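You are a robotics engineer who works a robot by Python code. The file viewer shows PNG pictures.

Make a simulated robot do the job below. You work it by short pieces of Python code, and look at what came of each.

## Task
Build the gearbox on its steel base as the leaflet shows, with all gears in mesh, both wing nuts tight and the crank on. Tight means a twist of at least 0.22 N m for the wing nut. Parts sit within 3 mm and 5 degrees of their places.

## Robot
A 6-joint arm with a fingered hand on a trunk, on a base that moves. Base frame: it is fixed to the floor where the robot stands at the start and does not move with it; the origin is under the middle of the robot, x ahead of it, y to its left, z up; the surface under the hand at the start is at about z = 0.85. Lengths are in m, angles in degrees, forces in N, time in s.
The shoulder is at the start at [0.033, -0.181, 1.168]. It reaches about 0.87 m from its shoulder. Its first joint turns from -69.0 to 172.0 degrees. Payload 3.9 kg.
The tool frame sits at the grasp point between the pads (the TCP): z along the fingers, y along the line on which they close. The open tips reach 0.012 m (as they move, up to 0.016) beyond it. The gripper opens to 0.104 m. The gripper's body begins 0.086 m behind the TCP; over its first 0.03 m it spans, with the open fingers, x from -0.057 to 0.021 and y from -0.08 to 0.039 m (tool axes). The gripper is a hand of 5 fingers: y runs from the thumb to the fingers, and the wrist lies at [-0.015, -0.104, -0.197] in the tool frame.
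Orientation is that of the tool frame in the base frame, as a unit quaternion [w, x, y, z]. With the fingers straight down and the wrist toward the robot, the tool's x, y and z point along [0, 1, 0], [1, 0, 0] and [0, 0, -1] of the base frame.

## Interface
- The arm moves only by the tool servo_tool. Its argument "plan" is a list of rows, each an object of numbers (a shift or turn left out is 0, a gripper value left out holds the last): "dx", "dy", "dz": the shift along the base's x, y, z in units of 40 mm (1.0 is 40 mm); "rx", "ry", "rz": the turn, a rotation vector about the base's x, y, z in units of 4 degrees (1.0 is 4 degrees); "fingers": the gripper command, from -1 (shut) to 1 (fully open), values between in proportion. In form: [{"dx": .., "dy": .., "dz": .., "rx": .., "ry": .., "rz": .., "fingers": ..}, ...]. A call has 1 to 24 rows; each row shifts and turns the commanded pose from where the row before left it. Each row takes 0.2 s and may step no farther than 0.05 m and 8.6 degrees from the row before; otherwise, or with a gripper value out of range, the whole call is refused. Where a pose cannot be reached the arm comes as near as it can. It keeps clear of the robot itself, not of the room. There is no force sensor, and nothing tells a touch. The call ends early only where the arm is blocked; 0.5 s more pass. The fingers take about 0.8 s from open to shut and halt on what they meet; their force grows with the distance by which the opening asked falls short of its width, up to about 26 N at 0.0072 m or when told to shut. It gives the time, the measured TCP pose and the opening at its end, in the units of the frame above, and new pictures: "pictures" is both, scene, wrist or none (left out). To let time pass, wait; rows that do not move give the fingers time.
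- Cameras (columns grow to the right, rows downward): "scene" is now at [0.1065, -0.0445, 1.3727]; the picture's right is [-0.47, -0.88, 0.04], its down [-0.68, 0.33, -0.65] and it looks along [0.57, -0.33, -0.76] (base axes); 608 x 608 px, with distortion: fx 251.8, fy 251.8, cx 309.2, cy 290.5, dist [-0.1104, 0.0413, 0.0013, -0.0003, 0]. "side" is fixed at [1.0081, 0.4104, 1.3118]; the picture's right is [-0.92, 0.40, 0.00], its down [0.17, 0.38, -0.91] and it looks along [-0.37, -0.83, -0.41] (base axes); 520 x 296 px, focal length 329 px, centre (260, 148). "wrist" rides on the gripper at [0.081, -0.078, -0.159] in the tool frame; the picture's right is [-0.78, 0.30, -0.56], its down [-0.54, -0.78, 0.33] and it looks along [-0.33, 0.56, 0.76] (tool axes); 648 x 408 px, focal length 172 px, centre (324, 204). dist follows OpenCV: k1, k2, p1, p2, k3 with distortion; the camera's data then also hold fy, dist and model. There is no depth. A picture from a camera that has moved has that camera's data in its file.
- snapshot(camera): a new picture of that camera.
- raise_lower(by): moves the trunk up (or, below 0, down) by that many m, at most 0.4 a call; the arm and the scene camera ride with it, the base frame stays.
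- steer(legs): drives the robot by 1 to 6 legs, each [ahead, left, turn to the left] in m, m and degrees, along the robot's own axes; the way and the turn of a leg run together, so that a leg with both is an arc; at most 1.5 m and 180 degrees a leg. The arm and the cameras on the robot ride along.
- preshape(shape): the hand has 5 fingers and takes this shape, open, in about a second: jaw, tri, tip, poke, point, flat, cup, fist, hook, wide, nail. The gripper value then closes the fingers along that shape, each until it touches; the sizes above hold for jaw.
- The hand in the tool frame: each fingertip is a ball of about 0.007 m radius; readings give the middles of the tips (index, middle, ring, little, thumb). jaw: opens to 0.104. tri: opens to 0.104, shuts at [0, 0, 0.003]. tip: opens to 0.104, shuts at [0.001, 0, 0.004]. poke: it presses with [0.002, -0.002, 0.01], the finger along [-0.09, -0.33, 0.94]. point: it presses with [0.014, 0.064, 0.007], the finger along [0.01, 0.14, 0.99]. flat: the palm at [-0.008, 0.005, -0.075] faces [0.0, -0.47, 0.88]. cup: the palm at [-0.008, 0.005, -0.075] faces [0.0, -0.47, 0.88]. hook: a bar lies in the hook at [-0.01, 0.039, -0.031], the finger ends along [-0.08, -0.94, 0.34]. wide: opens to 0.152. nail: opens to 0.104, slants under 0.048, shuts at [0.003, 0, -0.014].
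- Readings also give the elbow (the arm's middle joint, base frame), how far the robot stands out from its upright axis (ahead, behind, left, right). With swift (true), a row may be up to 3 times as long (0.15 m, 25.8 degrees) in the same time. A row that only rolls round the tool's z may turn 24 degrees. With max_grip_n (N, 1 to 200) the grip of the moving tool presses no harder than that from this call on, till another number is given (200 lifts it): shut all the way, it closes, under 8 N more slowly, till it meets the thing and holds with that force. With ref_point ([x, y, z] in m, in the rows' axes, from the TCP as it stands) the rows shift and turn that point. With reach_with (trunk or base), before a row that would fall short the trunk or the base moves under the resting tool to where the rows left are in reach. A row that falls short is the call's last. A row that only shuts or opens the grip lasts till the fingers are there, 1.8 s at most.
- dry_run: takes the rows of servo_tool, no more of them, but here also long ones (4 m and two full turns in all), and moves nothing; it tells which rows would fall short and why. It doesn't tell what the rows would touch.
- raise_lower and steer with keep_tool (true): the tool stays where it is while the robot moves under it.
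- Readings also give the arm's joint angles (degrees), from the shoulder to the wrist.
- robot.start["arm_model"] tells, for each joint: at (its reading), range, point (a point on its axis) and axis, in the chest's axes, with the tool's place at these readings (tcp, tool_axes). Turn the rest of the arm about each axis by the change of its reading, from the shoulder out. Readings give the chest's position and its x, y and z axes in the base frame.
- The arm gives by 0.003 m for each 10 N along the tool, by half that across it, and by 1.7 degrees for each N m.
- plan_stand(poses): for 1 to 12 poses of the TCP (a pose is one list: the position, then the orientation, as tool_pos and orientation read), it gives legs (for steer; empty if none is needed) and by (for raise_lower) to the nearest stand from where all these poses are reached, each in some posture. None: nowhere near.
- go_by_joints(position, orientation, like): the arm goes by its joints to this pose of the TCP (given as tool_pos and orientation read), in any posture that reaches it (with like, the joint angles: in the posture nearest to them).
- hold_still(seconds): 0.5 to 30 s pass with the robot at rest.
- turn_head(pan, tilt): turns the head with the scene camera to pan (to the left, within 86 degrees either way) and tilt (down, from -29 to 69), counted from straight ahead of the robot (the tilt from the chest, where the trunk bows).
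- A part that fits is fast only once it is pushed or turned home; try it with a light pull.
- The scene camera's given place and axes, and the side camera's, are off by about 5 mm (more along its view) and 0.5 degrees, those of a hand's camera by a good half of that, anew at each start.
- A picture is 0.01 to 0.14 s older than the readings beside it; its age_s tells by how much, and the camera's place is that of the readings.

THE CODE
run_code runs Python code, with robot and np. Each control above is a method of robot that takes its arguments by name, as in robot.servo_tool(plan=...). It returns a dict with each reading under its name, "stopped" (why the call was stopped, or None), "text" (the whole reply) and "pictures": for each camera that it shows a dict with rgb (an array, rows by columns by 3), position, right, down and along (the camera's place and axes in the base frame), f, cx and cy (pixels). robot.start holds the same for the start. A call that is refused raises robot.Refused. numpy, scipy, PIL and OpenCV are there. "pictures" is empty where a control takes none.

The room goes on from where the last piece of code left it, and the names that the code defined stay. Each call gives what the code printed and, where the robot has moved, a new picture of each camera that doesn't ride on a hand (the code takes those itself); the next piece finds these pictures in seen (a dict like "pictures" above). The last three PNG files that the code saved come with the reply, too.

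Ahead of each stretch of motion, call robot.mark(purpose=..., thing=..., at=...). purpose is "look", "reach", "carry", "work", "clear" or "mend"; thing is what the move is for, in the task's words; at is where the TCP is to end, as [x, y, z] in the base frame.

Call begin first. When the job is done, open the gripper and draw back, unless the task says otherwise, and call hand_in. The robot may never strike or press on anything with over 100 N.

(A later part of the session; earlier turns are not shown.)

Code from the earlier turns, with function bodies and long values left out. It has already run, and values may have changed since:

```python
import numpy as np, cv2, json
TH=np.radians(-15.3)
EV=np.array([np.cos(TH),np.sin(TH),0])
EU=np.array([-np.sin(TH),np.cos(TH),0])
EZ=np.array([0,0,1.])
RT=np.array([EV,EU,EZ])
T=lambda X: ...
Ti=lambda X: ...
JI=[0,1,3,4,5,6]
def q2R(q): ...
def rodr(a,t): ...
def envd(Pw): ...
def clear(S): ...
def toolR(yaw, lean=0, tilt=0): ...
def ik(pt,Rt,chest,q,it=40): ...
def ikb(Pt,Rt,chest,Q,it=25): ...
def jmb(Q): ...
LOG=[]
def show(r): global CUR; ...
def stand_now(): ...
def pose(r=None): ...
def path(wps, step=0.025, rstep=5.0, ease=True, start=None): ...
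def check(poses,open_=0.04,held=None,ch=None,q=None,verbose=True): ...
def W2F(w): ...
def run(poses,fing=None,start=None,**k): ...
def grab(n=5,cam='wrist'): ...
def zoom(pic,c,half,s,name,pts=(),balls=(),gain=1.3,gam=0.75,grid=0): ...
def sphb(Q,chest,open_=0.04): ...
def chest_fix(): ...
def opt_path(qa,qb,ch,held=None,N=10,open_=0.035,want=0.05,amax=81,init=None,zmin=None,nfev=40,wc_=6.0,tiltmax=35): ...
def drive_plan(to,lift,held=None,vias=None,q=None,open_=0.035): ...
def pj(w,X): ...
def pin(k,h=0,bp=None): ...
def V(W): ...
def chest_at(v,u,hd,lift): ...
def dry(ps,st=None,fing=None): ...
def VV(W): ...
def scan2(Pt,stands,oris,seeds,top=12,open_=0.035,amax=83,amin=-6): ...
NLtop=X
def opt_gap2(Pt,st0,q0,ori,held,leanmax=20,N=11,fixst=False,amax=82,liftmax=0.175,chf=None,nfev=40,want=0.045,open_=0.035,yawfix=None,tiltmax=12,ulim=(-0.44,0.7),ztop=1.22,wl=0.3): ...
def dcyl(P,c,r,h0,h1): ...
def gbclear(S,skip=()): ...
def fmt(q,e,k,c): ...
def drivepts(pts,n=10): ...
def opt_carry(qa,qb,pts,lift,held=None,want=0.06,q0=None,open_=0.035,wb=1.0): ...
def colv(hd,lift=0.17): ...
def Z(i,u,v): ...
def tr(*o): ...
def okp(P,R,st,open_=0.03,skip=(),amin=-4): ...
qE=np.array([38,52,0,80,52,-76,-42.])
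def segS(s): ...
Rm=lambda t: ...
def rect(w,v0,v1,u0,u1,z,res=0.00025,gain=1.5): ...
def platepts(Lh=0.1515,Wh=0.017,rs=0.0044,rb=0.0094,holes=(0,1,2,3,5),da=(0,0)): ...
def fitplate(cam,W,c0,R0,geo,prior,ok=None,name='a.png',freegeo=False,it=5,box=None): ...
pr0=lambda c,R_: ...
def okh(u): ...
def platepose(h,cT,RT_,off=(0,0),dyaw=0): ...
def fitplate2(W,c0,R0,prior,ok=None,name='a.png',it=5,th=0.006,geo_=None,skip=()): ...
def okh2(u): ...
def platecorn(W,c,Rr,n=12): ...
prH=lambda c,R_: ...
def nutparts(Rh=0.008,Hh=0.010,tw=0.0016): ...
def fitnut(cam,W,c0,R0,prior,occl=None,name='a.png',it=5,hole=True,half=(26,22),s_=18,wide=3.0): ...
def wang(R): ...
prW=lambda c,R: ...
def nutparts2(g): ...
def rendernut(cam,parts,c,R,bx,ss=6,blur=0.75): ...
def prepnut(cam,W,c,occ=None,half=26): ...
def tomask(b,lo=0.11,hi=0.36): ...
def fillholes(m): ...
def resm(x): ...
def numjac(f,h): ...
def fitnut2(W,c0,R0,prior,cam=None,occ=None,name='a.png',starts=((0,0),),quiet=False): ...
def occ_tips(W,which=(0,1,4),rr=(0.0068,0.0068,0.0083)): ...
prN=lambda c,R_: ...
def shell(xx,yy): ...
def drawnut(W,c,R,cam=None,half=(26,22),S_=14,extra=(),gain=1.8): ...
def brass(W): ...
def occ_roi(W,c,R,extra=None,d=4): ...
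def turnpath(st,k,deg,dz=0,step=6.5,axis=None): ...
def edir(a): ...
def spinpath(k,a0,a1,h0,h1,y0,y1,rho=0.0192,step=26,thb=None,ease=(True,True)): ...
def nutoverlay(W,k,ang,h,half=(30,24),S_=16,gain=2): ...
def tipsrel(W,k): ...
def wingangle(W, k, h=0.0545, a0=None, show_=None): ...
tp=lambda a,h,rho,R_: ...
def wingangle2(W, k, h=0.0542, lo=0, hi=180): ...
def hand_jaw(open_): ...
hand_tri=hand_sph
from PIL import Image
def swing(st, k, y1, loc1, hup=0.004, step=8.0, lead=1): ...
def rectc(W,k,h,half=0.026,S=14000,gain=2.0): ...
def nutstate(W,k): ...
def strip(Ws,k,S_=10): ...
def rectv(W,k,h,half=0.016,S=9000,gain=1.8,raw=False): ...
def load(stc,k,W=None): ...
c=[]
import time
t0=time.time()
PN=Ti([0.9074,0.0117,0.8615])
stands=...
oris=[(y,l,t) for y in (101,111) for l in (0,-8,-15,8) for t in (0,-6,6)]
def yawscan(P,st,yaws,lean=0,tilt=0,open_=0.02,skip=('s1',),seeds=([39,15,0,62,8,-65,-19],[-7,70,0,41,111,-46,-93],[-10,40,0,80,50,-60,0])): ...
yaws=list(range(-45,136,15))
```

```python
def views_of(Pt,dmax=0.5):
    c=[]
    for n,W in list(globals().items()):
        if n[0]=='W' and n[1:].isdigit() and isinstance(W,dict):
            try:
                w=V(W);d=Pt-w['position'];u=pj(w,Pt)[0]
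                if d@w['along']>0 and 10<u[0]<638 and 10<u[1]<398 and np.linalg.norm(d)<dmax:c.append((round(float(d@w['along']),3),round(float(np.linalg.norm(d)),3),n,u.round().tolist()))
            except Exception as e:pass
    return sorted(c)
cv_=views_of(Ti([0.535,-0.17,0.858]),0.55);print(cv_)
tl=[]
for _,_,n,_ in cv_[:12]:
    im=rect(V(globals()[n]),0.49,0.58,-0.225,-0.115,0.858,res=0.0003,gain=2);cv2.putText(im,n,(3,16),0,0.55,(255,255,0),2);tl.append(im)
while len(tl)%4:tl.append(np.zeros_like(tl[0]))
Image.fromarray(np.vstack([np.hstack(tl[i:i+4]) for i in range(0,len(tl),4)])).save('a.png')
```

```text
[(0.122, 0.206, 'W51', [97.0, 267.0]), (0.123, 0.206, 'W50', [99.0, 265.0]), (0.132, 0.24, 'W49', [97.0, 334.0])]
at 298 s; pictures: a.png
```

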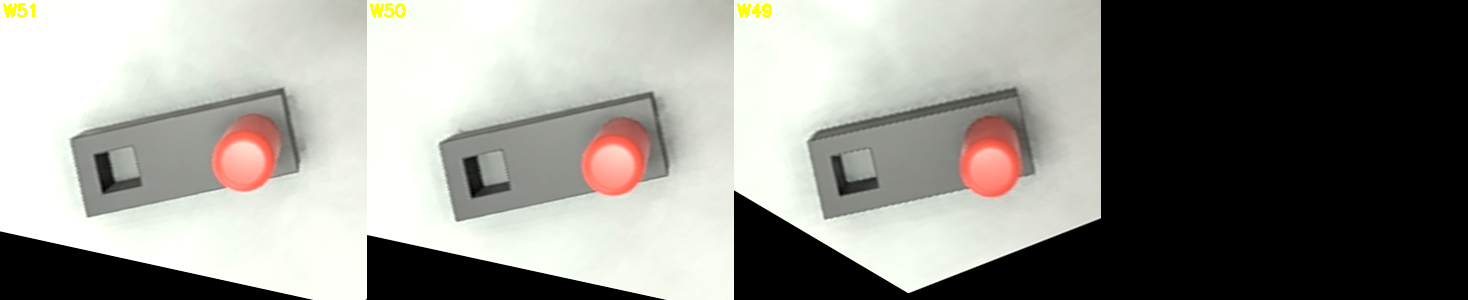

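```python
for n in ('W49','W51'):print(T(V(globals()[n])['position']))
tl=[]
for n in ('W49','W51'):
    W=globals()[n];tl.append(zoom(W,pj(V(W),Ti([0.535,-0.17,0.865]))[0],(60,70),6,None,gain=1.3,gam=0.8))
Image.fromarray(np.hstack(tl)).save('a.png')
for n in ('W49','W51'):
    W=globals()[n];c=pj(V(W),Ti([0.535,-0.17,0.865]))[0];print(n,int(c[0]-60),int(c[1]-70))
PC=Ti([0.532,-0.158,0.8615])
yaws=list(range(-18,130,15));print(' '*26,' '.join('%4d'%y for y in yaws))
seeds=([-15,5,0,121,-19,-78,41],[20,-5,0,110,-10,-80,0],[-30,40,0,120,40,-70,0],[-40,70,0,120,90,-40,-20])
for st in [(0.136,-0.332,35.4,0.14),(0.136,-0.33,50,0.14),(0.136,-0.33,55,0.14),(0.14,-0.33,62,0.14),(0.136,-0.28,45,0.14),(0.136,-0.28,55,0.14),(0.14,-0.28,62,0.14),(0.136,-0.22,35,0.14),(0.136,-0.22,50,0.14),(0.14,-0.22,60,0.14),(0.136,-0.15,35,0.14),(0.136,-0.15,50,0.14),(0.136,-0.10,35,0.14),(0.136,-0.05,25,0.14)]:
    print('%-26s'%str(st),yawscan(PC,st,yaws,open_=0.04,seeds=seeds))
    print('%26s'%'stud1',yawscan(pin(1,0.071),st,yaws))
```

```text
[ 0.5981 -0.1917  1.0889]
[ 0.58   -0.2115  1.0551]
W49 32 266
W51 32 195
                            -18   -3   12   27   42   57   72   87  102  117
(0.136, -0.332, 35.4, 0.14)    -    -    -    -    -    -    -    -    -    -
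                     stud1   1l  13s  18s  19s  18s  11s   7s    -    -    -
(0.136, -0.33, 50, 0.14)      -    -    -    -    -    -  38l  38l  42l  47l
                     stud1   6l  13s  18s  19s  18s  11s   7s   4s    -    -
(0.136, -0.33, 55, 0.14)      -    -    -    -    -  39l  38l  38l  42l  47l
                     stud1  11s  13s  18s  19s  18s  11s   7s   4s   6s    -
(0.14, -0.33, 62, 0.14)       -    -    -    -  33l  39l  38l  38l  42l  47l
                     stud1  11s  13s  18s    -    -    -   7s   4s   6s    -
(0.136, -0.28, 45, 0.14)      -    -    -    -    -  39l  38l  38l  42l  47l
                     stud1   3l  13s  18s  19s  18s  11s   7s   4s    -    -
(0.136, -0.28, 55, 0.14)      -    -    -    -  33l  39l  38l  38l  42l  47l
                     stud1  11s  13s  18s  19s  18s  11s   7s   4s   6s    -
(0.14, -0.28, 62, 0.14)       -    -    -  28l  33l  39l  38l  38l  42l  47l
                     stud1  11s    -    -    -    -    -    -   4s   6s    -
(0.136, -0.22, 35, 0.14)      -    -    -    -    -  39l  38l  38l  42l  47l
                     stud1  -1l  13s  18s  19s  18s  11s   7s    -    -    -
(0.136, -0.22, 50, 0.14)      -    -    -  28l  33l  39l  38l  38l  42l  47l
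                     stud1  11s  13s  18s  19s  18s  11s   7s   4s    -    -
(0.14, -0.22, 60, 0.14)       -  28l  27l  28l  33l  39l  38l  38l    -    -
                     stud1    -    -    -    -    -    -    -   4s   6s    -
(0.136, -0.15, 35, 0.14)      -    -    -  28l  33l  39l  38l  38l  42l  47l
                     stud1  -1l  13s  18s  19s  18s  11s   7s    -    -    -
(0.136, -0.15, 50, 0.14)      -  28l  27l  28l  33l  39l  38l    -    -    -
                     stud1  11s  13s    -    -    -  11s   7s   4s    -    -
(0.136, -0.1, 35, 0.14)       -    -  27l  28l  33l  39l  38l  38l  42l  47l
                     stud1  -1l  13s  18s  19s  18s  11s    -    -    -    -
(0.136, -0.05, 25, 0.14)      -  28l  27l  28l  33l  39l  38l  38l  42l  47l
                     stud1  -4l  13s  18s  19s  18s    -    -    -    -    -
at 298 s; pictures: a.png
```

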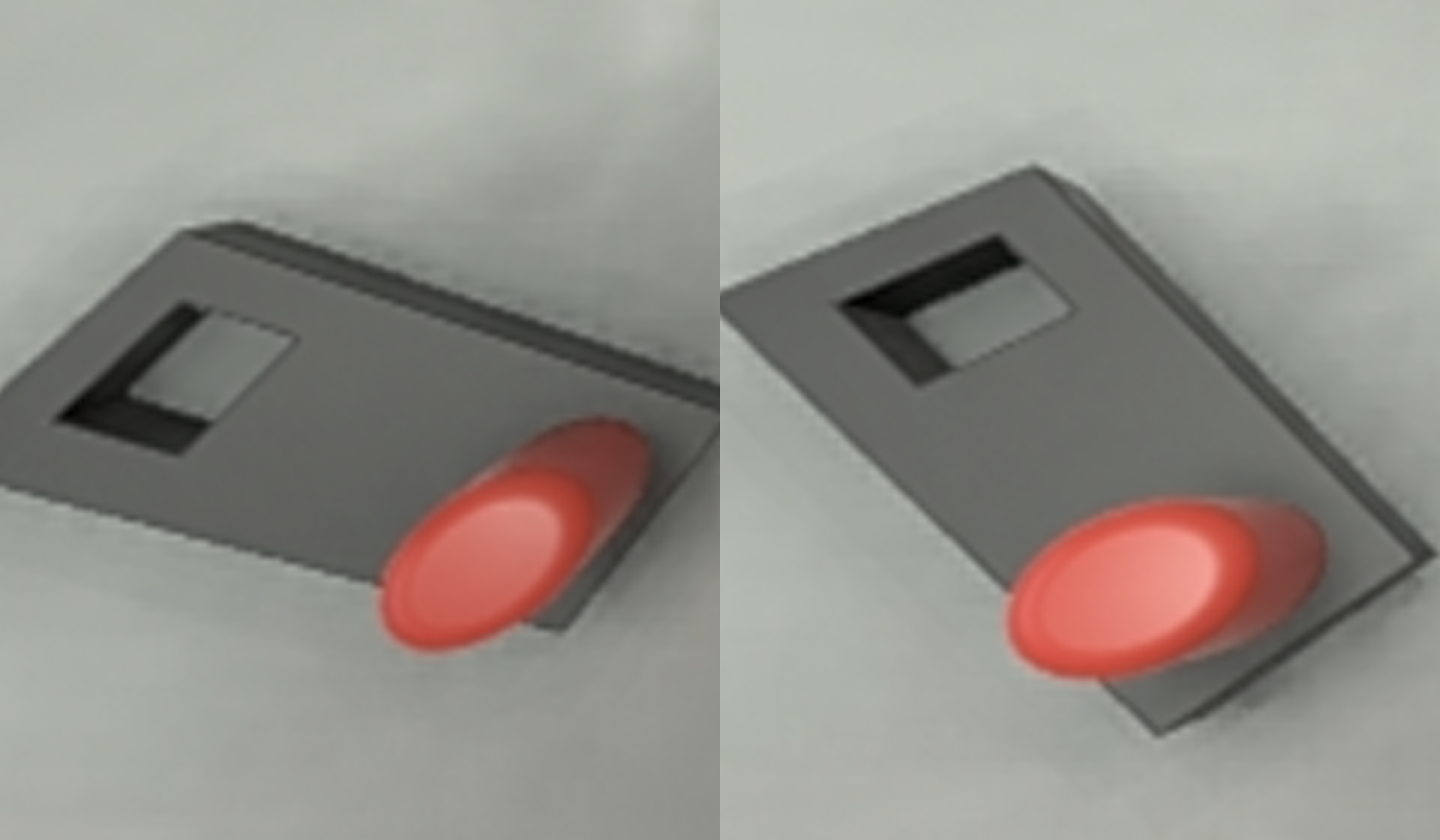

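```python
t0=time.time()
HN=[[0,0,0.003,0.010],[0.014,0,0,0.008],[-0.014,0,0,0.008]]
G=[]
for st0,ori,q0 in [((0.172,-0.1,88,0.175),(108,-8,4),[-37,75,0,41,152,-51,-108]),((0.175,-0.15,90,0.175),(108,-10,2),[-38,77,0,48,154,-42,-105])]:
    for lm,tm in ((9,3),(6,2)):
        G.append(opt_gap2(PN,st0,q0,ori,HN,leanmax=lm,tiltmax=tm,yawfix=108,open_=0.03,ztop=1.08,N=7,nfev=25))
print(time.time()-t0)
```

```text
cost 1.76 stand [ 0.161  0.002 79.429  0.177] ori [108.  -9.   3.] clr [14. 34. 27. 35. 32. 32. 25.] sph [12 18 19 33] [ -15.   69.    0.   31.  132.  -63. -112.] [-59.  83.   0.  22. 106. -87.  41.] [ 0.88 -0.29  1.07]
cost 1.03 stand [ 0.166 -0.064 83.933  0.175] ori [108.  -6.   2.] clr [18. 25. 22. 25. 38. 33. 29.] sph [11 19 19 19] [ -13.   69.    0.   30.  131.  -63. -106.] [ -58.   81.    0.   24.  114. -107. -164.] [ 0.87 -0.34  1.08]
cost 1.06 stand [ 0.166 -0.197 96.573  0.177] ori [108.  -9.   3.] clr [18. 34. 27. 26. 32. 27. 23.] sph [12 19 19 19] [ -21.   70.    0.   29.  140.  -54. -102.] [ -58.   82.    0.   29.  113. -108. -163.] [ 0.9  -0.3   1.07]
cost 1.40 stand [ 0.169 -0.16  94.054  0.177] ori [108.  -6.   2.] clr [19. 24. 26. 22. 29. 23. 20.] sph [11 19 19 19] [ -17.   69.    0.   26.  137.  -60. -104.] [ -59.   82.    0.   31.  111. -108. -163.] [ 0.9  -0.29  1.07]
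8.399133682250977
at 298 s; pictures: none, as the robot has not moved
```

```python
t0=time.time()
def pickscan(PN,stands,oris,dzs=(0,0.03,0.06),seed=[-25,73,0,38,145,-53,-105],open_=0.03,wl=0.0012,wt=0.002):
    out=[]
    Rt=np.array([toolR(*o) for o in oris for z in dzs]);Pt=np.array([PN+EZ*z for o in oris for z in dzs]);Qs=np.tile(np.array(seed,float),(len(Rt),1))
    for st in stands:
        ch=chest_at(*st);Q,e=ikb(Pt,Rt,ch,Qs,16)
        ok=(e<5e-4)&(jmb(Q)>7)&(Q[:,3]>24)&(Q[:,5]<-18)&(Q[:,1]<81)
        c=clear(sphb(Q,ch,open_)[0]);m=np.where(ok,np.min(list(c.values()),0),-1).reshape(len(oris),-1)
        sc=m.min(1)-np.array([abs(o[1])*wl+abs(o[2])*wt+abs(o[0]-111)*0.0003 for o in oris]);k=sc.argmax()
        out.append((sc[k],m[k],st,oris[k],Q[k*len(dzs)]))
    out.sort(key=lambda r:-r[0]);return out
stands=[(0.373-0.015-colv(h),u,h,l) for h in (80,85,88,90,93,97) for u in np.arange(-0.22,0.03,0.03) for l in (0.175,0.15,0.125)]
oris=[(y,l,t) for y in (103,107,111) for l in (-3,-5,-7,-9,-12) for t in (0,2,4)]
o=pickscan(PN,stands,oris)
for r in o[:14]:print('%.3f'%r[0],(r[1]*1000).round(),np.round(r[2],3),r[3],r[4].round())
print(time.time()-t0)
```

```text
-0.001 [ 8. 27. 28.] [ 0.172 -0.19  88.     0.175] (103, -5, 0) [  3.  65.   0.  29. 114. -60. -92.]
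-0.001 [ 7. 27. 28.] [ 0.175 -0.22  90.     0.175] (103, -5, 0) [  9.  64.   0.  25. 110. -60. -92.]
-0.002 [ 6. 27. 28.] [ 0.168 -0.16  85.     0.175] (103, -5, 0) [  8.  64.   0.  26. 110. -63. -94.]
-0.005 [ 6. 34. 34.] [ 0.162 -0.1   80.     0.175] (103, -7, 0) [  2.  65.   0.  33. 115. -61. -97.]
-0.006 [-0. 21. 21.] [ 0.172 -0.22  88.     0.15 ] (103, -3, 0) [  9.  65.   0.  30. 108. -63. -86.]
-0.007 [ 4. 32. 34.] [ 0.172 -0.22  88.     0.175] (103, -7, 0) [  6.  64.   0.  32. 109. -57. -89.]
-0.008 [ 2. 29. 34.] [ 0.168 -0.19  85.     0.175] (103, -7, 0) [  8.  63.   0.  32. 107. -58. -90.]
-0.008 [-2. 21. 21.] [ 0.168 -0.19  85.     0.15 ] (103, -3, 0) [ 11.  65.   0.  30. 105. -65. -87.]
-0.009 [ 1. 27. 34.] [ 0.162 -0.13  80.     0.175] (103, -7, 0) [ 10.  62.   0.  31. 106. -62. -94.]
-0.010 [-4. 21. 21.] [ 0.162 -0.13  80.     0.15 ] (103, -3, 0) [ 14.  64.   0.  29. 103. -68. -91.]
-0.010 [-0. 16. 17.] [ 0.162 -0.1   80.     0.15 ] (111, -5, 2) [  15.   65.    0.   25.  102.  -73. -102.]
-0.013 [-5.  9. 10.] [ 0.168 -0.19  85.     0.125] (111, -3, 2) [ 15.  66.   0.  30. 101. -72. -91.]
-0.014 [-9. 14. 14.] [ 0.168 -0.22  85.     0.125] (107, -3, 0) [ 24.  63.   0.  25.  94. -71. -89.]
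-0.014 [ 1. 20. 36.] [ 0.162 -0.16  80.     0.175] (111, -12, 0) [  21.   59.    0.   24.   98.  -65. -105.]
11.10130500793457
at 298 s; pictures: none, as the robot has not moved
```

```python
for st in [(0.175,-0.1,90,0.175),(0.175,-0.15,90,0.175),(0.168,-0.05,85,0.175),(0.175,-0.15,90,0.14)]:
    ch=chest_at(*st);print(st)
    for o_ in [(107,-5,0),(107,-8,0),(107,-8,3),(107,-8,6),(107,-12,3),(107,-4,4)]:
        s=[];q=np.array([-30,75,0,41,148,-51,-108.])
        for dz in (0,0.015,0.03,0.06):
            q,e=ik(PN+EZ*dz,toolR(*o_),ch,q);c=clear(sphb(q[None],ch,0.03)[0]);s.append('%s%s L%.0f D%.0f'%(q[JI].round().astype(int).tolist(),' E%.3f'%e if e>0.0005 else '',c['leaf'][0]*1000,c['duct'][0]*1000))
        print('  ',o_,' | '.join(s))
```

```text
(0.175, -0.1, 90, 0.175)
   (107, -5, 0) [-20, 69, 26, 143, -64, -108] L21 D18 | [-31, 73, 32, 154, -60, -108] L41 D18 | [-41, 77, 36, 164, -59, -110] L58 D18 | [-56, 84, 36, 164, -62, -113] E0.092 L87 D8
   (107, -8, 0) [-33, 72, 34, 156, -56, -112] L30 D26 | [-41, 76, 38, 164, -54, -113] E0.007 L47 D25 | [-49, 80, 39, 164, -55, -116] E0.056 L65 D19 | [-60, 86, 35, 164, -61, -117] E0.123 L96 D11
   (107, -8, 3) [-38, 74, 39, 157, -51, -109] L35 D33 | [-46, 78, 42, 164, -50, -112] E0.015 L51 D30 | [-54, 82, 42, 164, -51, -114] E0.066 L69 D20 | [-63, 88, 36, 164, -59, -115] E0.127 L96 D11
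   (107, -8, 6) [-42, 76, 43, 157, -47, -106] L37 D38 | [-50, 80, 45, 164, -47, -110] E0.020 L54 D34 | [-58, 85, 44, 164, -49, -113] E0.074 L72 D21 | [-66, 90, 38, 164, -57, -113] E0.128 L96 D10
   (107, -12, 3) [-47, 77, 44, 164, -45, -117] E0.029 L40 D40 | [-54, 81, 44, 164, -46, -120] E0.076 L59 D29 | [-60, 85, 42, 164, -50, -121] E0.113 L76 D16 | [-66, 89, 36, 164, -58, -119] E0.151 L103 D7
   (107, -4, 4) [-26, 71, 33, 142, -59, -103] L28 D21 | [-35, 75, 37, 152, -56, -104] L45 D21 | [-44, 79, 40, 163, -55, -106] L61 D21 | [-59, 87, 38, 164, -59, -110] E0.092 L84 D12
(0.175, -0.15, 90, 0.175)
   (107, -5, 0) [-9, 68, 27, 130, -63, -102] L17 D20 | [-20, 72, 34, 140, -58, -100] L36 D20 | [-29, 76, 38, 149, -56, -101] L53 D20 | [-46, 84, 41, 164, -55, -106] E0.034 L70 D16
   (107, -8, 0) [-22, 71, 36, 142, -54, -103] L25 D30 | [-30, 75, 40, 151, -52, -104] L42 D30 | [-38, 79, 43, 161, -50, -106] L58 D30 | [-54, 87, 41, 164, -53, -112] E0.086 L83 D15
   (107, -8, 3) [-26, 73, 41, 141, -50, -99] L28 D34 | [-34, 77, 44, 150, -48, -101] L44 D34 | [-42, 81, 46, 161, -47, -104] L61 D34 | [-57, 90, 43, 164, -51, -110] E0.091 L81 D19
   (107, -8, 6) [-29, 74, 45, 139, -46, -95] L28 D38 | [-37, 78, 48, 148, -44, -97] L45 D38 | [-45, 83, 49, 160, -44, -101] L59 D38 | [-60, 92, 44, 164, -49, -108] E0.092 L79 D22
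   (107, -12, 3) [-36, 76, 47, 153, -41, -105] L33 D47 | [-44, 80, 48, 164, -41, -109] E0.001 L49 D47 | [-52, 85, 48, 164, -42, -113] E0.059 L67 D34 | [-61, 91, 42, 164, -50, -115] E0.122 L93 D18
   (107, -4, 4) [-13, 69, 33, 127, -59, -95] L20 D21 | [-22, 73, 39, 136, -56, -94] L38 D21 | [-30, 77, 42, 145, -54, -95] L54 D21 | [-48, 86, 44, 164, -52, -102] E0.021 L61 D20
(0.168, -0.05, 85, 0.175)
   (107, -5, 0) [-8, 67, 20, 130, -71, -111] E0.012 L10 D21 | [-18, 71, 26, 139, -67, -109] L30 D17 | [-29, 75, 32, 151, -64, -109] L48 D19 | [-48, 83, 37, 164, -62, -113] E0.041 L70 D16
   (107, -8, 0) [-21, 70, 29, 143, -62, -112] L20 D26 | [-31, 74, 34, 153, -59, -113] L38 D25 | [-40, 77, 38, 163, -58, -114] L54 D25 | [-55, 85, 37, 164, -61, -118] E0.090 L80 D16
   (107, -8, 3) [-29, 72, 36, 146, -56, -109] L26 D33 | [-37, 76, 40, 156, -54, -111] L42 D32 | [-45, 80, 42, 164, -53, -113] E0.011 L59 D30 | [-59, 88, 38, 164, -58, -117] E0.102 L81 D19
   (107, -8, 6) [-34, 74, 41, 147, -51, -106] L28 D38 | [-41, 78, 44, 157, -50, -108] L46 D38 | [-50, 83, 45, 164, -50, -112] E0.023 L63 D34 | [-63, 90, 40, 164, -57, -116] E0.108 L82 D22
   (107, -12, 3) [-39, 75, 42, 160, -49, -116] L31 D42 | [-47, 79, 44, 164, -48, -119] E0.029 L48 D38 | [-55, 83, 43, 164, -50, -121] E0.078 L67 D30 | [-63, 89, 37, 164, -58, -121] E0.133 L92 D19
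   (107, -4, 4) [-13, 69, 26, 129, -66, -105] L17 D21 | [-25, 73, 34, 140, -62, -104] L36 D21 | [-34, 77, 38, 150, -60, -105] L52 D21 | [-52, 86, 40, 164, -59, -111] E0.046 L66 D18
(0.175, -0.15, 90, 0.14)
   (107, -5, 0) [-32, 77, 39, 154, -56, -102] L29 D20 | [-41, 82, 41, 164, -55, -105] E0.003 L47 D20 | [-50, 86, 40, 164, -56, -108] E0.059 L64 D9 | [-58, 91, 35, 164, -64, -108] E0.113 L90 D2
   (107, -8, 0) [-42, 80, 43, 164, -50, -108] E0.009 L37 D29 | [-50, 85, 42, 164, -52, -111] E0.063 L54 D17 | [-55, 88, 40, 164, -55, -112] E0.100 L70 D4 | [-60, 92, 34, 164, -63, -111] E0.130 L92 D1
   (107, -8, 3) [-46, 83, 46, 164, -47, -106] E0.013 L39 D32 | [-54, 88, 44, 164, -49, -110] E0.071 L57 D18 | [-59, 91, 41, 164, -53, -111] E0.103 L71 D5 | [-62, 93, 35, 164, -61, -109] E0.127 L92 D2
   (107, -8, 6) [-49, 85, 48, 164, -44, -104] E0.016 L41 D35 | [-58, 90, 46, 164, -47, -108] E0.076 L58 D19 | [-61, 93, 42, 164, -51, -108] E0.102 L71 D7 | [-63, 95, 36, 164, -60, -106] E0.123 L92 D3
   (107, -12, 3) [-55, 87, 47, 164, -44, -115] E0.081 L47 D27 | [-59, 90, 43, 164, -48, -115] E0.113 L62 D12 | [-62, 92, 40, 164, -52, -114] E0.129 L73 D3 | [-63, 94, 34, 164, -61, -111] E0.142 L94 D-2
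   (107, -4, 4) [-34, 79, 43, 150, -53, -97] L32 D21 | [-42, 83, 44, 161, -52, -100] L49 D21 | [-52, 88, 43, 164, -54, -104] E0.052 L65 D11 | [-60, 93, 36, 164, -62, -105] E0.105 L90 D5
at 298 s; pictures: none, as the robot has not moved
```

```python
t0=time.time()
SP=(0.174,-0.16,90,0.175);chP=chest_at(*SP);ORI=(107,-8,2)
q=np.array([-26,73,0,41,141,-50,-99.])
for dz in (0,0.015,0.03,0.045):
    q,e=ik(PN+EZ*dz,toolR(*ORI),chP,q);c=clear(sphb(q[None],chP,0.03)[0]);print(dz,q.round(),round(e,4),{k:round(v[0]*1000) for k,v in c.items() if v[0]<0.08})
qpre,e=ik(PN+EZ*0.03,toolR(*ORI),chP,q)
vias=[(0.135,-0.24,52),(0.148,-0.185,72)]
pts=[stand_now()]+vias+[SP[:3]]
for qb in ([-8,80,0,55,130,-57,-79],[10,80,0,65,110,-60,-60]):
    qc=opt_carry([35,45,0,70,20,-80,20],qb,pts,0.175,None,want=0.055,q0=qE,wb=1.5)
print(time.time()-t0)
```

```text
0 [-22.  71.   0.  39. 137. -51. -99.] 0.0 {'leaf': 24, 'duct': 33, 'wall': 79}
0.015 [-29.  75.   0.  43. 146. -49. -99.] 0.0 {'leaf': 40, 'duct': 33, 'wall': 79}
0.03 [ -37.   79.    0.   45.  155.  -48. -102.] 0.0 {'leaf': 57, 'duct': 33, 'wall': 79}
0.045 [ -45.   84.    0.   46.  164.  -47. -106.] 0.0164 {'leaf': 64, 'duct': 30, 'wall': 76}
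carry [ 35.  62.   0.  66.  91. -57. -48.] clr [ 47.  64.  57.  52.  51.  55.  55.  61.  71.  86.  87.  69.  49.  52.  81. 103.] TCP start [ 0.938 -0.5    1.166] end [0.776 0.396 1.166]
carry [ 35.  61.   0.  70.  81. -60. -35.] clr [ 49.  65.  59.  54.  53.  56.  56.  61.  71.  86.  90.  71.  52.  51.  78. 103.] TCP start [ 0.933 -0.507  1.169] end [0.779 0.388 1.169]
5.64744234085083
at 298 s; pictures: none, as the robot has not moved
```

```python
qc=np.array([35,62,0,67,89,-58,-46.])
robot.mark(purpose='clear',thing='right wing nut',at=list(map(float,pose()[0]+EZ*0.035)))
show(robot.raise_lower(by=0.035));LIFT=0.175
ch=chest_fix()
qa=np.array(CUR['joint angles'],float)
qup,e=ik(pose()[0]+EZ*0.03-EV*0.005,pose()[1],ch,qa)
Q,wps=opt_path(qup,qc,ch,None,N=6,open_=0.06,want=0.05)
print(Q.round());print([T(w[0]).round(3).tolist() for w in wps])
```

```text
t 298.8 stop None T [ 0.8794 -0.5512  0.9696] yaw -48.4 z [-0.0037  0.0026 -1.    ] w 0.046 q [31.5, 33.6, 0.0, 61.3, -5.9, -82.8, 68.7]
  stand [ 0.136  -0.3316] 35.4 chest [0.0167, -0.3697, 1.3438] trunk [-0.45, 0.007] tips [[0.0053, 0.0297, 0.0034], [-0.0115, 0.0297, 0.0041], [-0.028, 0.0312, 0.0004], [-0.0419, 0.0335, -0.0121], [0.0005, -0.0311, 0.0034]]
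path clr [81. 64. 54. 49. 45. 44. 52. 50.]
[[ 31.  35.   0.  67.  -4. -88.  68.]
 [ 32.  40.   0.  70.  10. -86.  50.]
 [ 33.  45.   0.  71.  24. -84.  34.]
 [ 34.  49.   0.  72.  37. -80.  17.]
 [ 35.  53.   0.  72.  50. -76.   1.]
 [ 35.  57.   0.  71.  63. -71. -14.]
 [ 35.  60.   0.  69.  76. -65. -30.]
 [ 35.  62.   0.  67.  89. -58. -46.]]
[[0.882, -0.544, 1.023], [0.889, -0.536, 1.047], [0.895, -0.529, 1.071], [0.902, -0.522, 1.095], [0.912, -0.514, 1.119], [0.924, -0.507, 1.143], [0.938, -0.5, 1.168]]
at 299 s; pictures: scene, side
```

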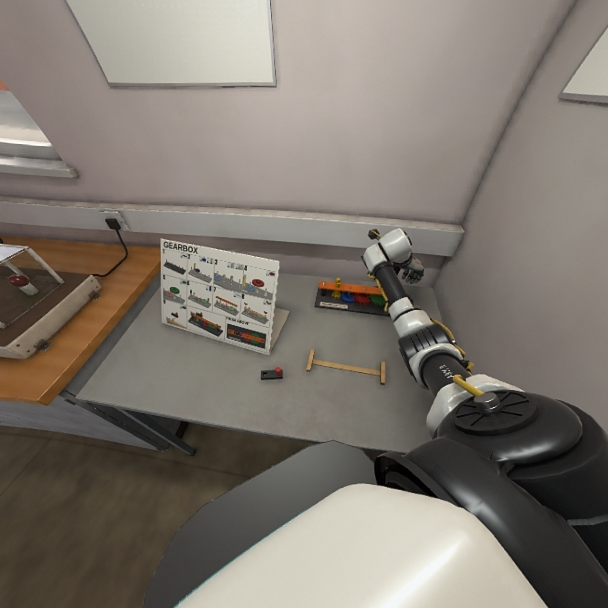

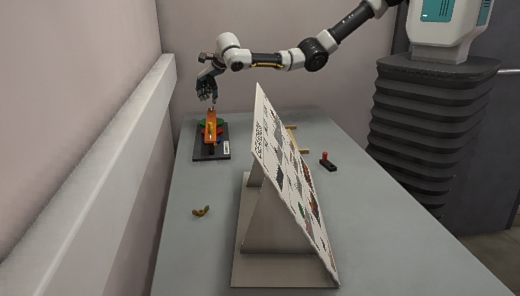

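```python
robot.mark(purpose='reach',thing='left wing nut',at=list(map(float,PN)))
show(robot.preshape(shape='tri'));hand_sph=hand_tri
ps=path(wps,step=0.035,rstep=7.5)
Qc,e,c=check(ps,0.06)
if c>0.03 and dry(ps):
    run(ps,fing=W2F(0.034))
    legs=drive_plan(SP[:3],0.175,None,vias)
```

```text
t 299.6 stop None T [ 0.8798 -0.5511  0.97  ] yaw -48.4 z [-0.0027  0.0008 -1.    ] w 0.102 q [31.6, 33.6, 0.0, 61.4, -6.0, -82.9, 68.7]
  stand [ 0.1359 -0.3316] 35.4 chest [0.0164, -0.3696, 1.3437] trunk [-0.45, 0.007] tips [[0.0088, 0.0563, 0.0045], [-0.009, 0.0594, 0.0041], [-0.0261, -0.0066, -0.0504], [-0.0374, -0.009, -0.0578], [0.0006, -0.0588, 0.002]]
rows 19 ikerr 0.0000 jm 29 maxdq 8 alpha 35..62 elb min 64 |j6| min 58 {'duct': 0.042, 'wall': 0.074, 'wallR': 0.05} end [ 35.  62.   0.  67.  89. -58. -46.]
dry: every row is in reach
t 304.8 stop None T [ 0.9384 -0.4979  1.1671] yaw 55.0 z [ 0.3674  0.3031 -0.8793] w 0.0335 q [34.6, 61.9, 0.0, 67.8, 88.5, -57.7, -45.1]
  stand [ 0.1359 -0.3316] 35.4 chest [0.016, -0.3687, 1.3438] trunk [-0.45, 0.007] tips [[0.009, 0.0244, 0.0038], [-0.009, 0.0243, 0.0046], [-0.0251, -0.0073, -0.0553], [-0.0367, -0.0082, -0.062], [-0.0004, -0.0246, 0.0026]]
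  err mm [ 0.6  1.7 -0.9] deg [ 0.12  0.2  -0.14]
drive [ 0.063  0.067 16.6  ] arm clr 0.046 column clr 0.012 end TCP [ 0.952 -0.175  1.172]
drive [ 0.055  0.014 20.   ] arm clr 0.054 column clr 0.015 end TCP [0.893 0.156 1.172]
drive [ 0.029 -0.022 18.   ] arm clr 0.050 column clr 0.015 end TCP [0.777 0.394 1.172]
at 305 s; pictures: scene, side
```

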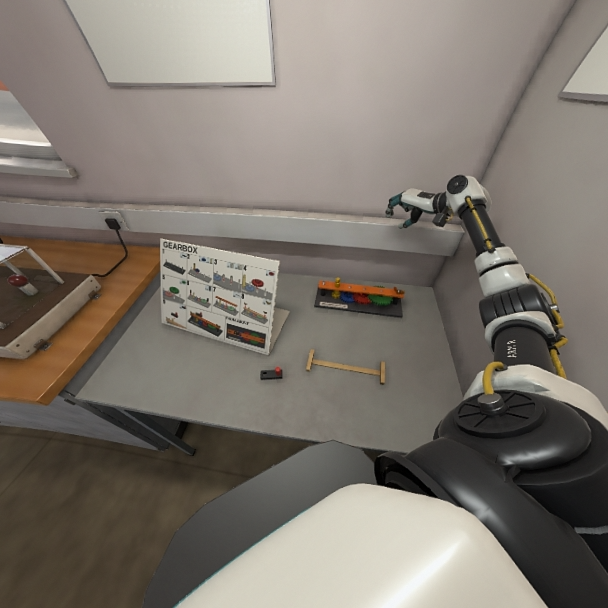

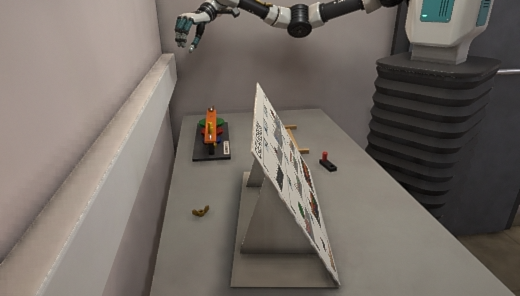

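```python
W112=grab(6)
def colmin(pts):return np.round([min(0.373-d[0]-colv(d[2]) for d in drivepts([a,b],20)) for a,b in zip(pts[:-1],pts[1:])],3)
print('old out',colmin([(0.136,-0.332,35.4),(0.128,-0.24,43),(0.135,-0.15,67),(0.174,-0.046,90.4)]),'old back',colmin([(0.178,-0.046,90.4),(0.135,-0.15,67),(0.128,-0.25,47),(0.134,-0.33,35)]))
vias=[(0.129,-0.24,52),(0.143,-0.185,72)]
print('new',colmin([stand_now()]+vias+[SP[:3]]))
legs=drive_plan(SP[:3],0.175,None,vias)
```

```text
old out [0.014 0.019 0.014] old back [0.011 0.02  0.016]
new [0.014 0.021 0.016]
drive [ 0.058  0.071 16.6  ] arm clr 0.046 column clr 0.014 end TCP [ 0.946 -0.175  1.172]
drive [ 0.055  0.014 20.   ] arm clr 0.060 column clr 0.021 end TCP [0.888 0.156 1.172]
drive [ 0.03  -0.027 18.   ] arm clr 0.049 column clr 0.016 end TCP [0.777 0.394 1.172]
at 305 s; pictures: none, as the robot has not moved
```

```python
robot.mark(purpose='reach',thing='left wing nut',at=list(map(float,PN)))
r=show(robot.steer(legs=legs))
print(stand_now())
W113=grab(6)
Image.fromarray(W113['rgb']).resize((1296,816),Image.BICUBIC).save('a.png')
```

```text
t 308.7 stop None T [0.7778 0.3944 1.1673] yaw 109.2 z [-0.0325  0.4754 -0.8791] w 0.0336 q [34.8, 61.9, 0.0, 67.6, 88.5, -57.8, -45.2]
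  stand [ 0.1711 -0.1582] 89.8 chest [0.1229, -0.2272, 1.3434] trunk [-0.447, 0.01] tips [[0.009, 0.0244, 0.0038], [-0.009, 0.0243, 0.0046], [-0.0251, -0.0073, -0.0553], [-0.0367, -0.0082, -0.062], [-0.0004, -0.0246, 0.0026]]
(np.float64(0.17109763167400074), np.float64(-0.15815745456837618), np.float64(89.8))
at 309 s; pictures: scene, side, a.png
```

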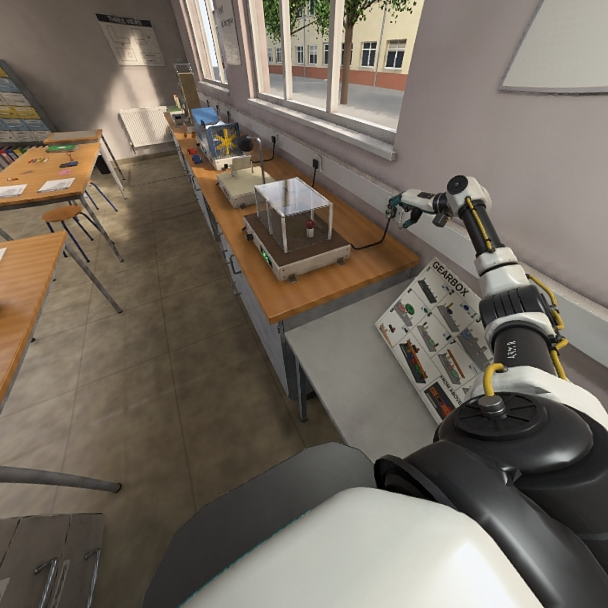

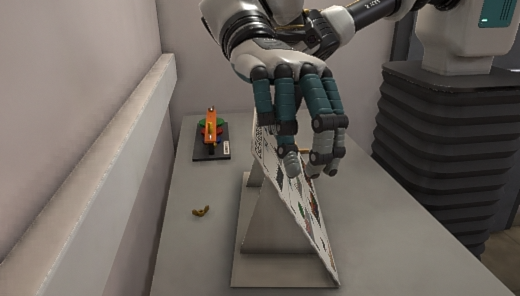

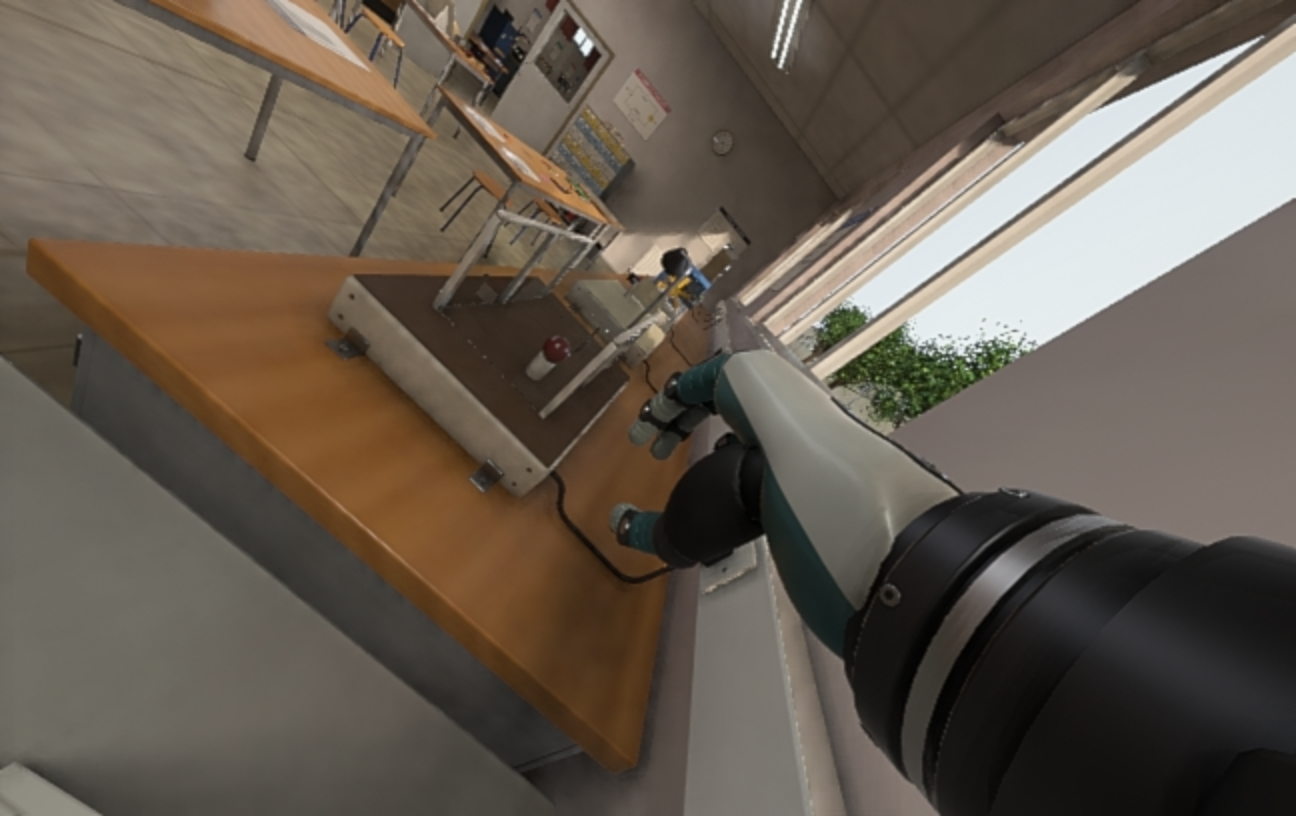

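```python
ch=chest_fix()
q=np.array([-22,71,0,39,137,-51,-99.])
for o_ in ((107,-8,2),(107,-9,2),(108,-10,2)):
  for dz in (0,0.015,0.03):
    q,e=ik(PN+EZ*dz,toolR(*o_),ch,q);c=clear(sphb(q[None],ch,0.03)[0]);print(o_,dz,q.round(),round(e,4),{k:round(v[0]*1000) for k,v in c.items() if v[0]<0.08})
ORI=(107,-9,2)
qpre,e=ik(PN+EZ*0.028+EU*0.006,toolR(*ORI),ch,[-33,78,0,45,150,-48,-102])
Q,wps=opt_path(CUR['joint angles'],qpre,ch,None,N=9,open_=0.034,want=0.05,init=[[24,78,0,66,107,-60,-52],[-8,80,0,52,135,-54,-82]],zmin=0.862)
print(Q.round());print([T(w[0]).round(3).tolist() for w in wps])
```

```text
(107, -8, 2) 0 [-22.  72.   0.  39. 138. -52. -99.] 0.0 {'leaf': 24, 'duct': 33, 'wall': 79}
(107, -8, 2) 0.015 [ -30.   76.    0.   43.  147.  -50. -100.] 0.0 {'leaf': 40, 'duct': 33, 'wall': 79}
(107, -8, 2) 0.03 [ -37.   80.    0.   45.  157.  -48. -102.] 0.0 {'leaf': 56, 'duct': 33, 'wall': 79}
(107, -9, 2) 0 [ -25.   73.    0.   41.  141.  -49. -100.] 0.0 {'leaf': 25, 'duct': 36}
(107, -9, 2) 0.015 [ -33.   77.    0.   44.  150.  -48. -101.] 0.0 {'leaf': 41, 'duct': 36}
(107, -9, 2) 0.03 [ -40.   81.    0.   46.  161.  -47. -104.] 0.0 {'leaf': 58, 'duct': 36}
(108, -10, 2) 0 [ -26.   73.    0.   42.  143.  -49. -102.] 0.0 {'leaf': 26, 'duct': 38}
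(108, -10, 2) 0.015 [ -34.   77.    0.   45.  152.  -47. -104.] 0.0 {'leaf': 42, 'duct': 38}
(108, -10, 2) 0.03 [ -42.   81.    0.   46.  163.  -46. -107.] 0.0 {'leaf': 59, 'duct': 38}
path clr [102.  78.  50.  50.  42.  45.  41.  43.  39.  36.  36.]
[[  35.   62.    0.   68.   88.  -58.  -45.]
 [  30.   67.    0.   64.   95.  -58.  -53.]
 [  25.   71.    0.   61.  100.  -59.  -60.]
 [  19.   74.    0.   58.  106.  -58.  -67.]
 [  12.   77.    0.   55.  111.  -58.  -75.]
 [   4.   79.    0.   54.  115.  -57.  -83.]
 [  -4.   80.    0.   53.  120.  -55.  -90.]
 [ -13.   81.    0.   52.  127.  -52.  -95.]
 [ -22.   81.    0.   52.  135.  -49.  -99.]
 [ -30.   81.    0.   50.  145.  -47. -101.]
 [ -37.   80.    0.   46.  156.  -46. -102.]]
[[0.812, 0.357, 1.143], [0.843, 0.319, 1.119], [0.87, 0.283, 1.095], [0.891, 0.246, 1.068], [0.904, 0.211, 1.039], [0.91, 0.177, 1.007], [0.911, 0.143, 0.972], [0.909, 0.107, 0.939], [0.907, 0.066, 0.911], [0.907, 0.018, 0.89]]
at 309 s; pictures: none, as the robot has not moved
```

```python
ps=path(wps[:9],step=[0.04]*6+[0.035,0.03,0.025],rstep=6)
Qc,e,c=check(ps,0.034)
if c>0.03 and dry(ps):
    run(ps,fing=W2F(0.030))
    W114=grab(8)
    w=V(W114);c=pj(w,NLtop)[0];print(c)
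    Image.fromarray(W114['rgb']).resize((1296,816),Image.BICUBIC).save('b.png')
    Image.fromarray(drawnut(W114,NLtop-EZ*0.0098,rodr(EZ,TH+np.radians(21)),cam=w,half=(36,30),S_=12)).save('a.png')
```

```text
rows 16 ikerr 0.0000 jm 19 maxdq 6 alpha 64..81 elb min 50 |j6| min 47 {'leaf': 0.041, 'duct': 0.036, 'wall': 0.077} end [ -30.   81.    0.   50.  145.  -47. -101.]
dry: every row is in reach
t 312.9 stop None T [0.9063 0.0657 0.9085] yaw 115.4 z [ 0.2301  0.0481 -0.972 ] w 0.031 q [-29.9, 81.0, 0.0, 50.1, 144.4, -46.2, -100.7]
  stand [ 0.1712 -0.1581] 89.8 chest [0.1212, -0.2299, 1.344] trunk [-0.447, 0.01] tips [[0.0088, 0.0225, 0.0033], [-0.0095, 0.0218, 0.0047], [-0.0251, -0.0073, -0.0553], [-0.0365, -0.008, -0.062], [-0.0006, -0.0219, 0.0024]]
  err mm [-0.4  0.1 -2.2] deg [ 0.08 -0.24  0.19]
[262.1671 267.3989]
at 313 s; pictures: scene, side, b.png, a.png
```

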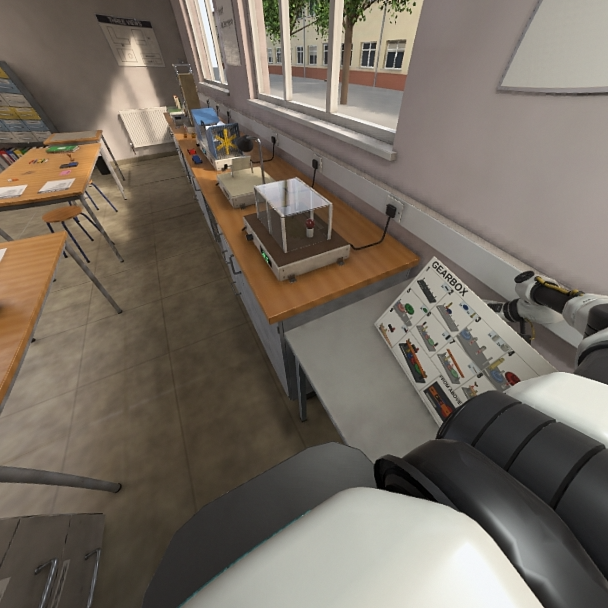

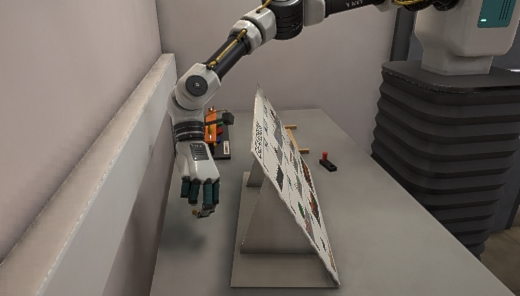

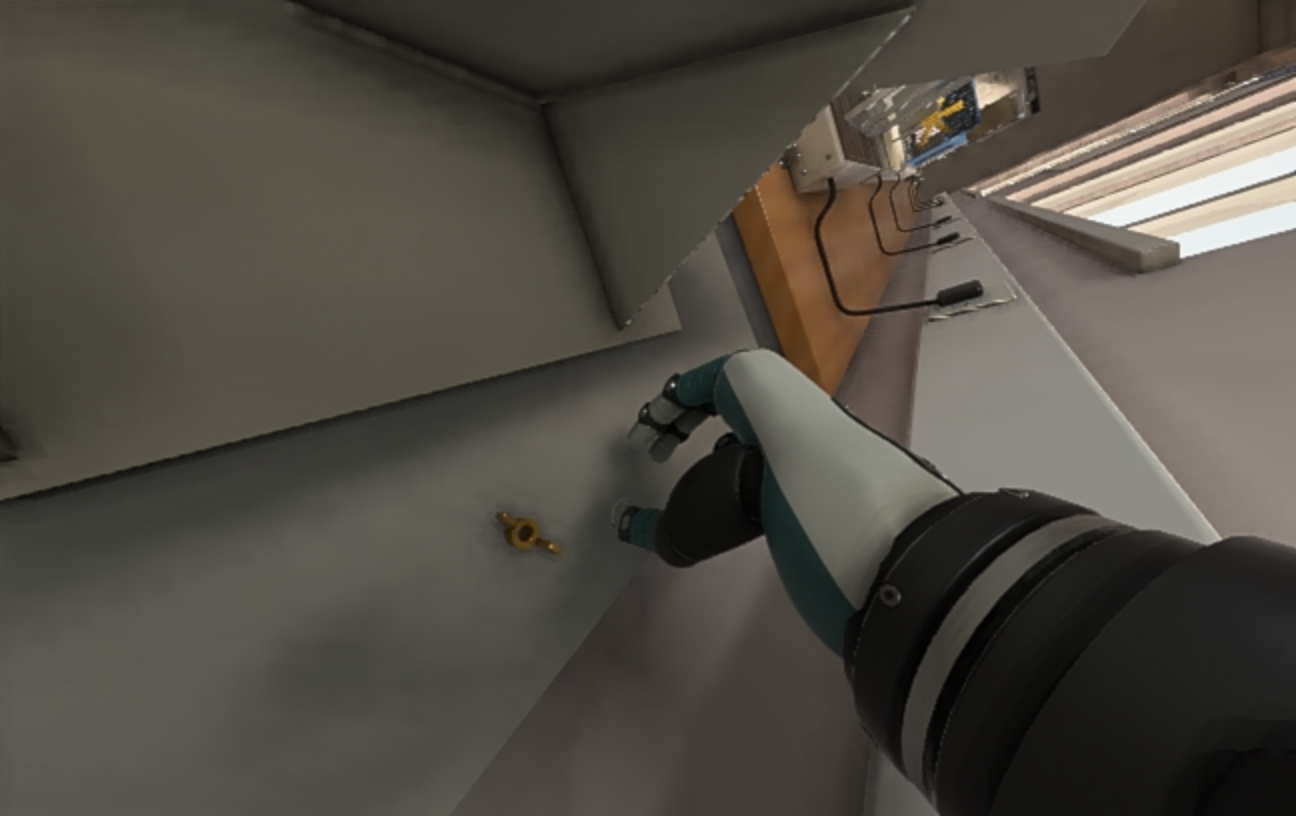

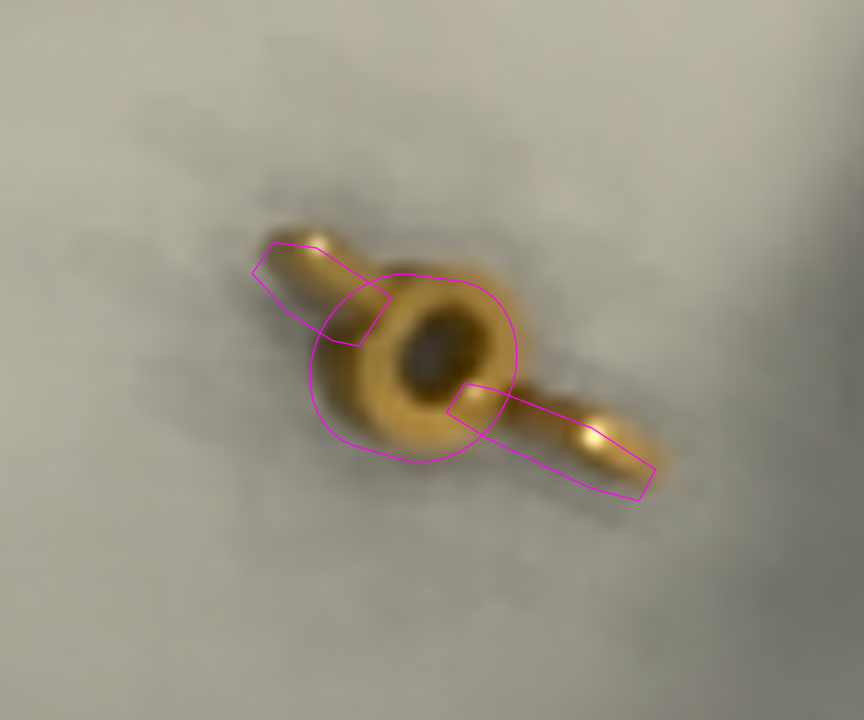

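```python
c1,Rn1=fitnut(V(W114),W114,NLtop-EZ*0.0098,rodr(EZ,TH+np.radians(21)),prW,half=(30,26),s_=14)
print(T(c1),wang(Rn1),RT@Rn1[:,2])
```

```text
nut cost 17 n 86 sd [0.37 0.16 0.76] [0.1 0.1 0.2]
[0.9067 0.0127 0.8499] 21.44520895571274 [-0.0003  0.      1.    ]
at 313 s; pictures: a.png
```

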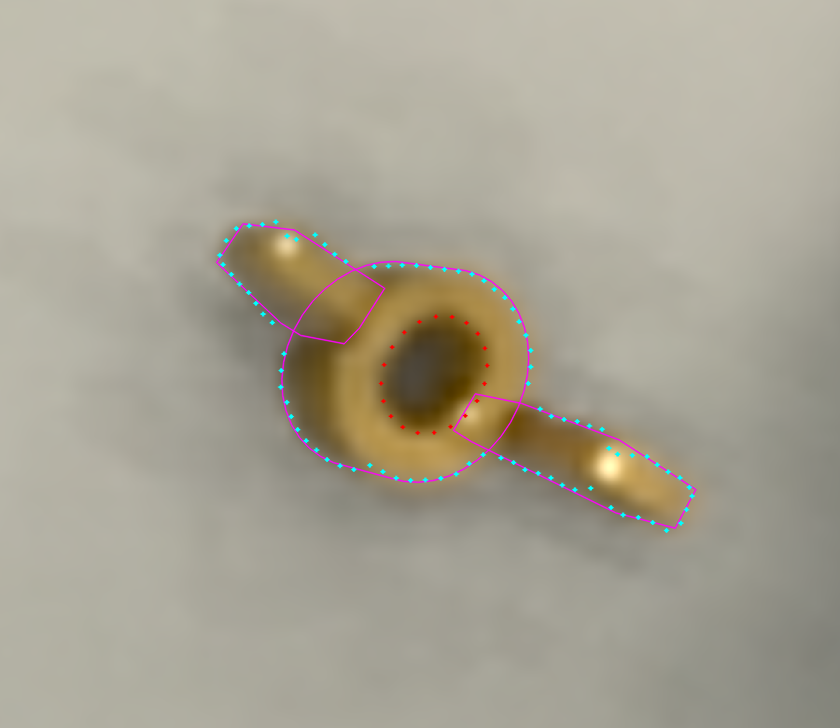

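```python
ch=chest_fix();ORI=(109.5,-8,-1.5);RG=toolR(*ORI)
def nutgrip(c,R,hz=0.0114): # TCP so that the hub's grip level lies on the tool's axis
    g=c+EZ*0.008;return g-R[:,2]*((hz-0.008)/-R[2,2])-R[:,1]*0.0008
PG=nutgrip(c1,RG);print(T(PG))
q=np.array([-22,71,0,39,137,-51,-99.])
for dz in (0,0.012,0.025):
    q,e=ik(PG+EZ*dz,RG,ch,q);c=clear(sphb(q[None],ch,0.03)[0]);print(dz,q.round(),round(e,4),{k:round(v[0]*1000) for k,v in c.items() if v[0]<0.08})
ps=path([(PG+EZ*0.030+EU*0.012,toolR(111,-9,-0.5)),(PG+EZ*0.011,RG)],step=[0.02,0.011],rstep=3)
Qc,e,c=check(ps,0.03)
if c>0.02 and dry(ps):
    run(ps)
    W115=grab(8)
    Image.fromarray(drawnut(W115,c1,Rn1,cam=V(W115),half=(36,30),S_=12)).save('a.png')
```

```text
[0.9065 0.0117 0.8612]
0 [ -10.   69.    0.   28.  133.  -62. -106.] 0.0 {'leaf': 14, 'duct': 24, 'wall': 70}
0.012 [ -19.   72.    0.   34.  141.  -59. -105.] 0.0 {'leaf': 29, 'duct': 24, 'wall': 70}
0.025 [ -26.   75.    0.   38.  149.  -56. -105.] 0.0 {'leaf': 45, 'duct': 24, 'wall': 70}
rows 6 ikerr 0.0000 jm 14 maxdq 4 alpha 71..81 elb min 34 |j6| min 48 {'leaf': 0.028, 'duct': 0.024, 'wall': 0.07} end [ -18.   71.    0.   34.  140.  -59. -105.]
dry: every row is in reach
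t 314.7 stop None T [0.9068 0.0112 0.8736] yaw 109.4 z [ 0.1194  0.0727 -0.9902] w 0.031 q [-20.9, 72.3, 0.0, 35.2, 142.9, -57.3, -105.1]
  stand [ 0.1712 -0.1581] 89.8 chest [0.1212, -0.2302, 1.344] trunk [-0.447, 0.01] tips [[0.0088, 0.0225, 0.0033], [-0.0095, 0.0218, 0.0047], [-0.0251, -0.0073, -0.0553], [-0.0365, -0.008, -0.062], [-0.0006, -0.0219, 0.0024]]
  err mm [ 0.3 -0.6  1.4] deg [ 0.13  0.19 -0.27]
at 315 s; pictures: scene, side, a.png
```

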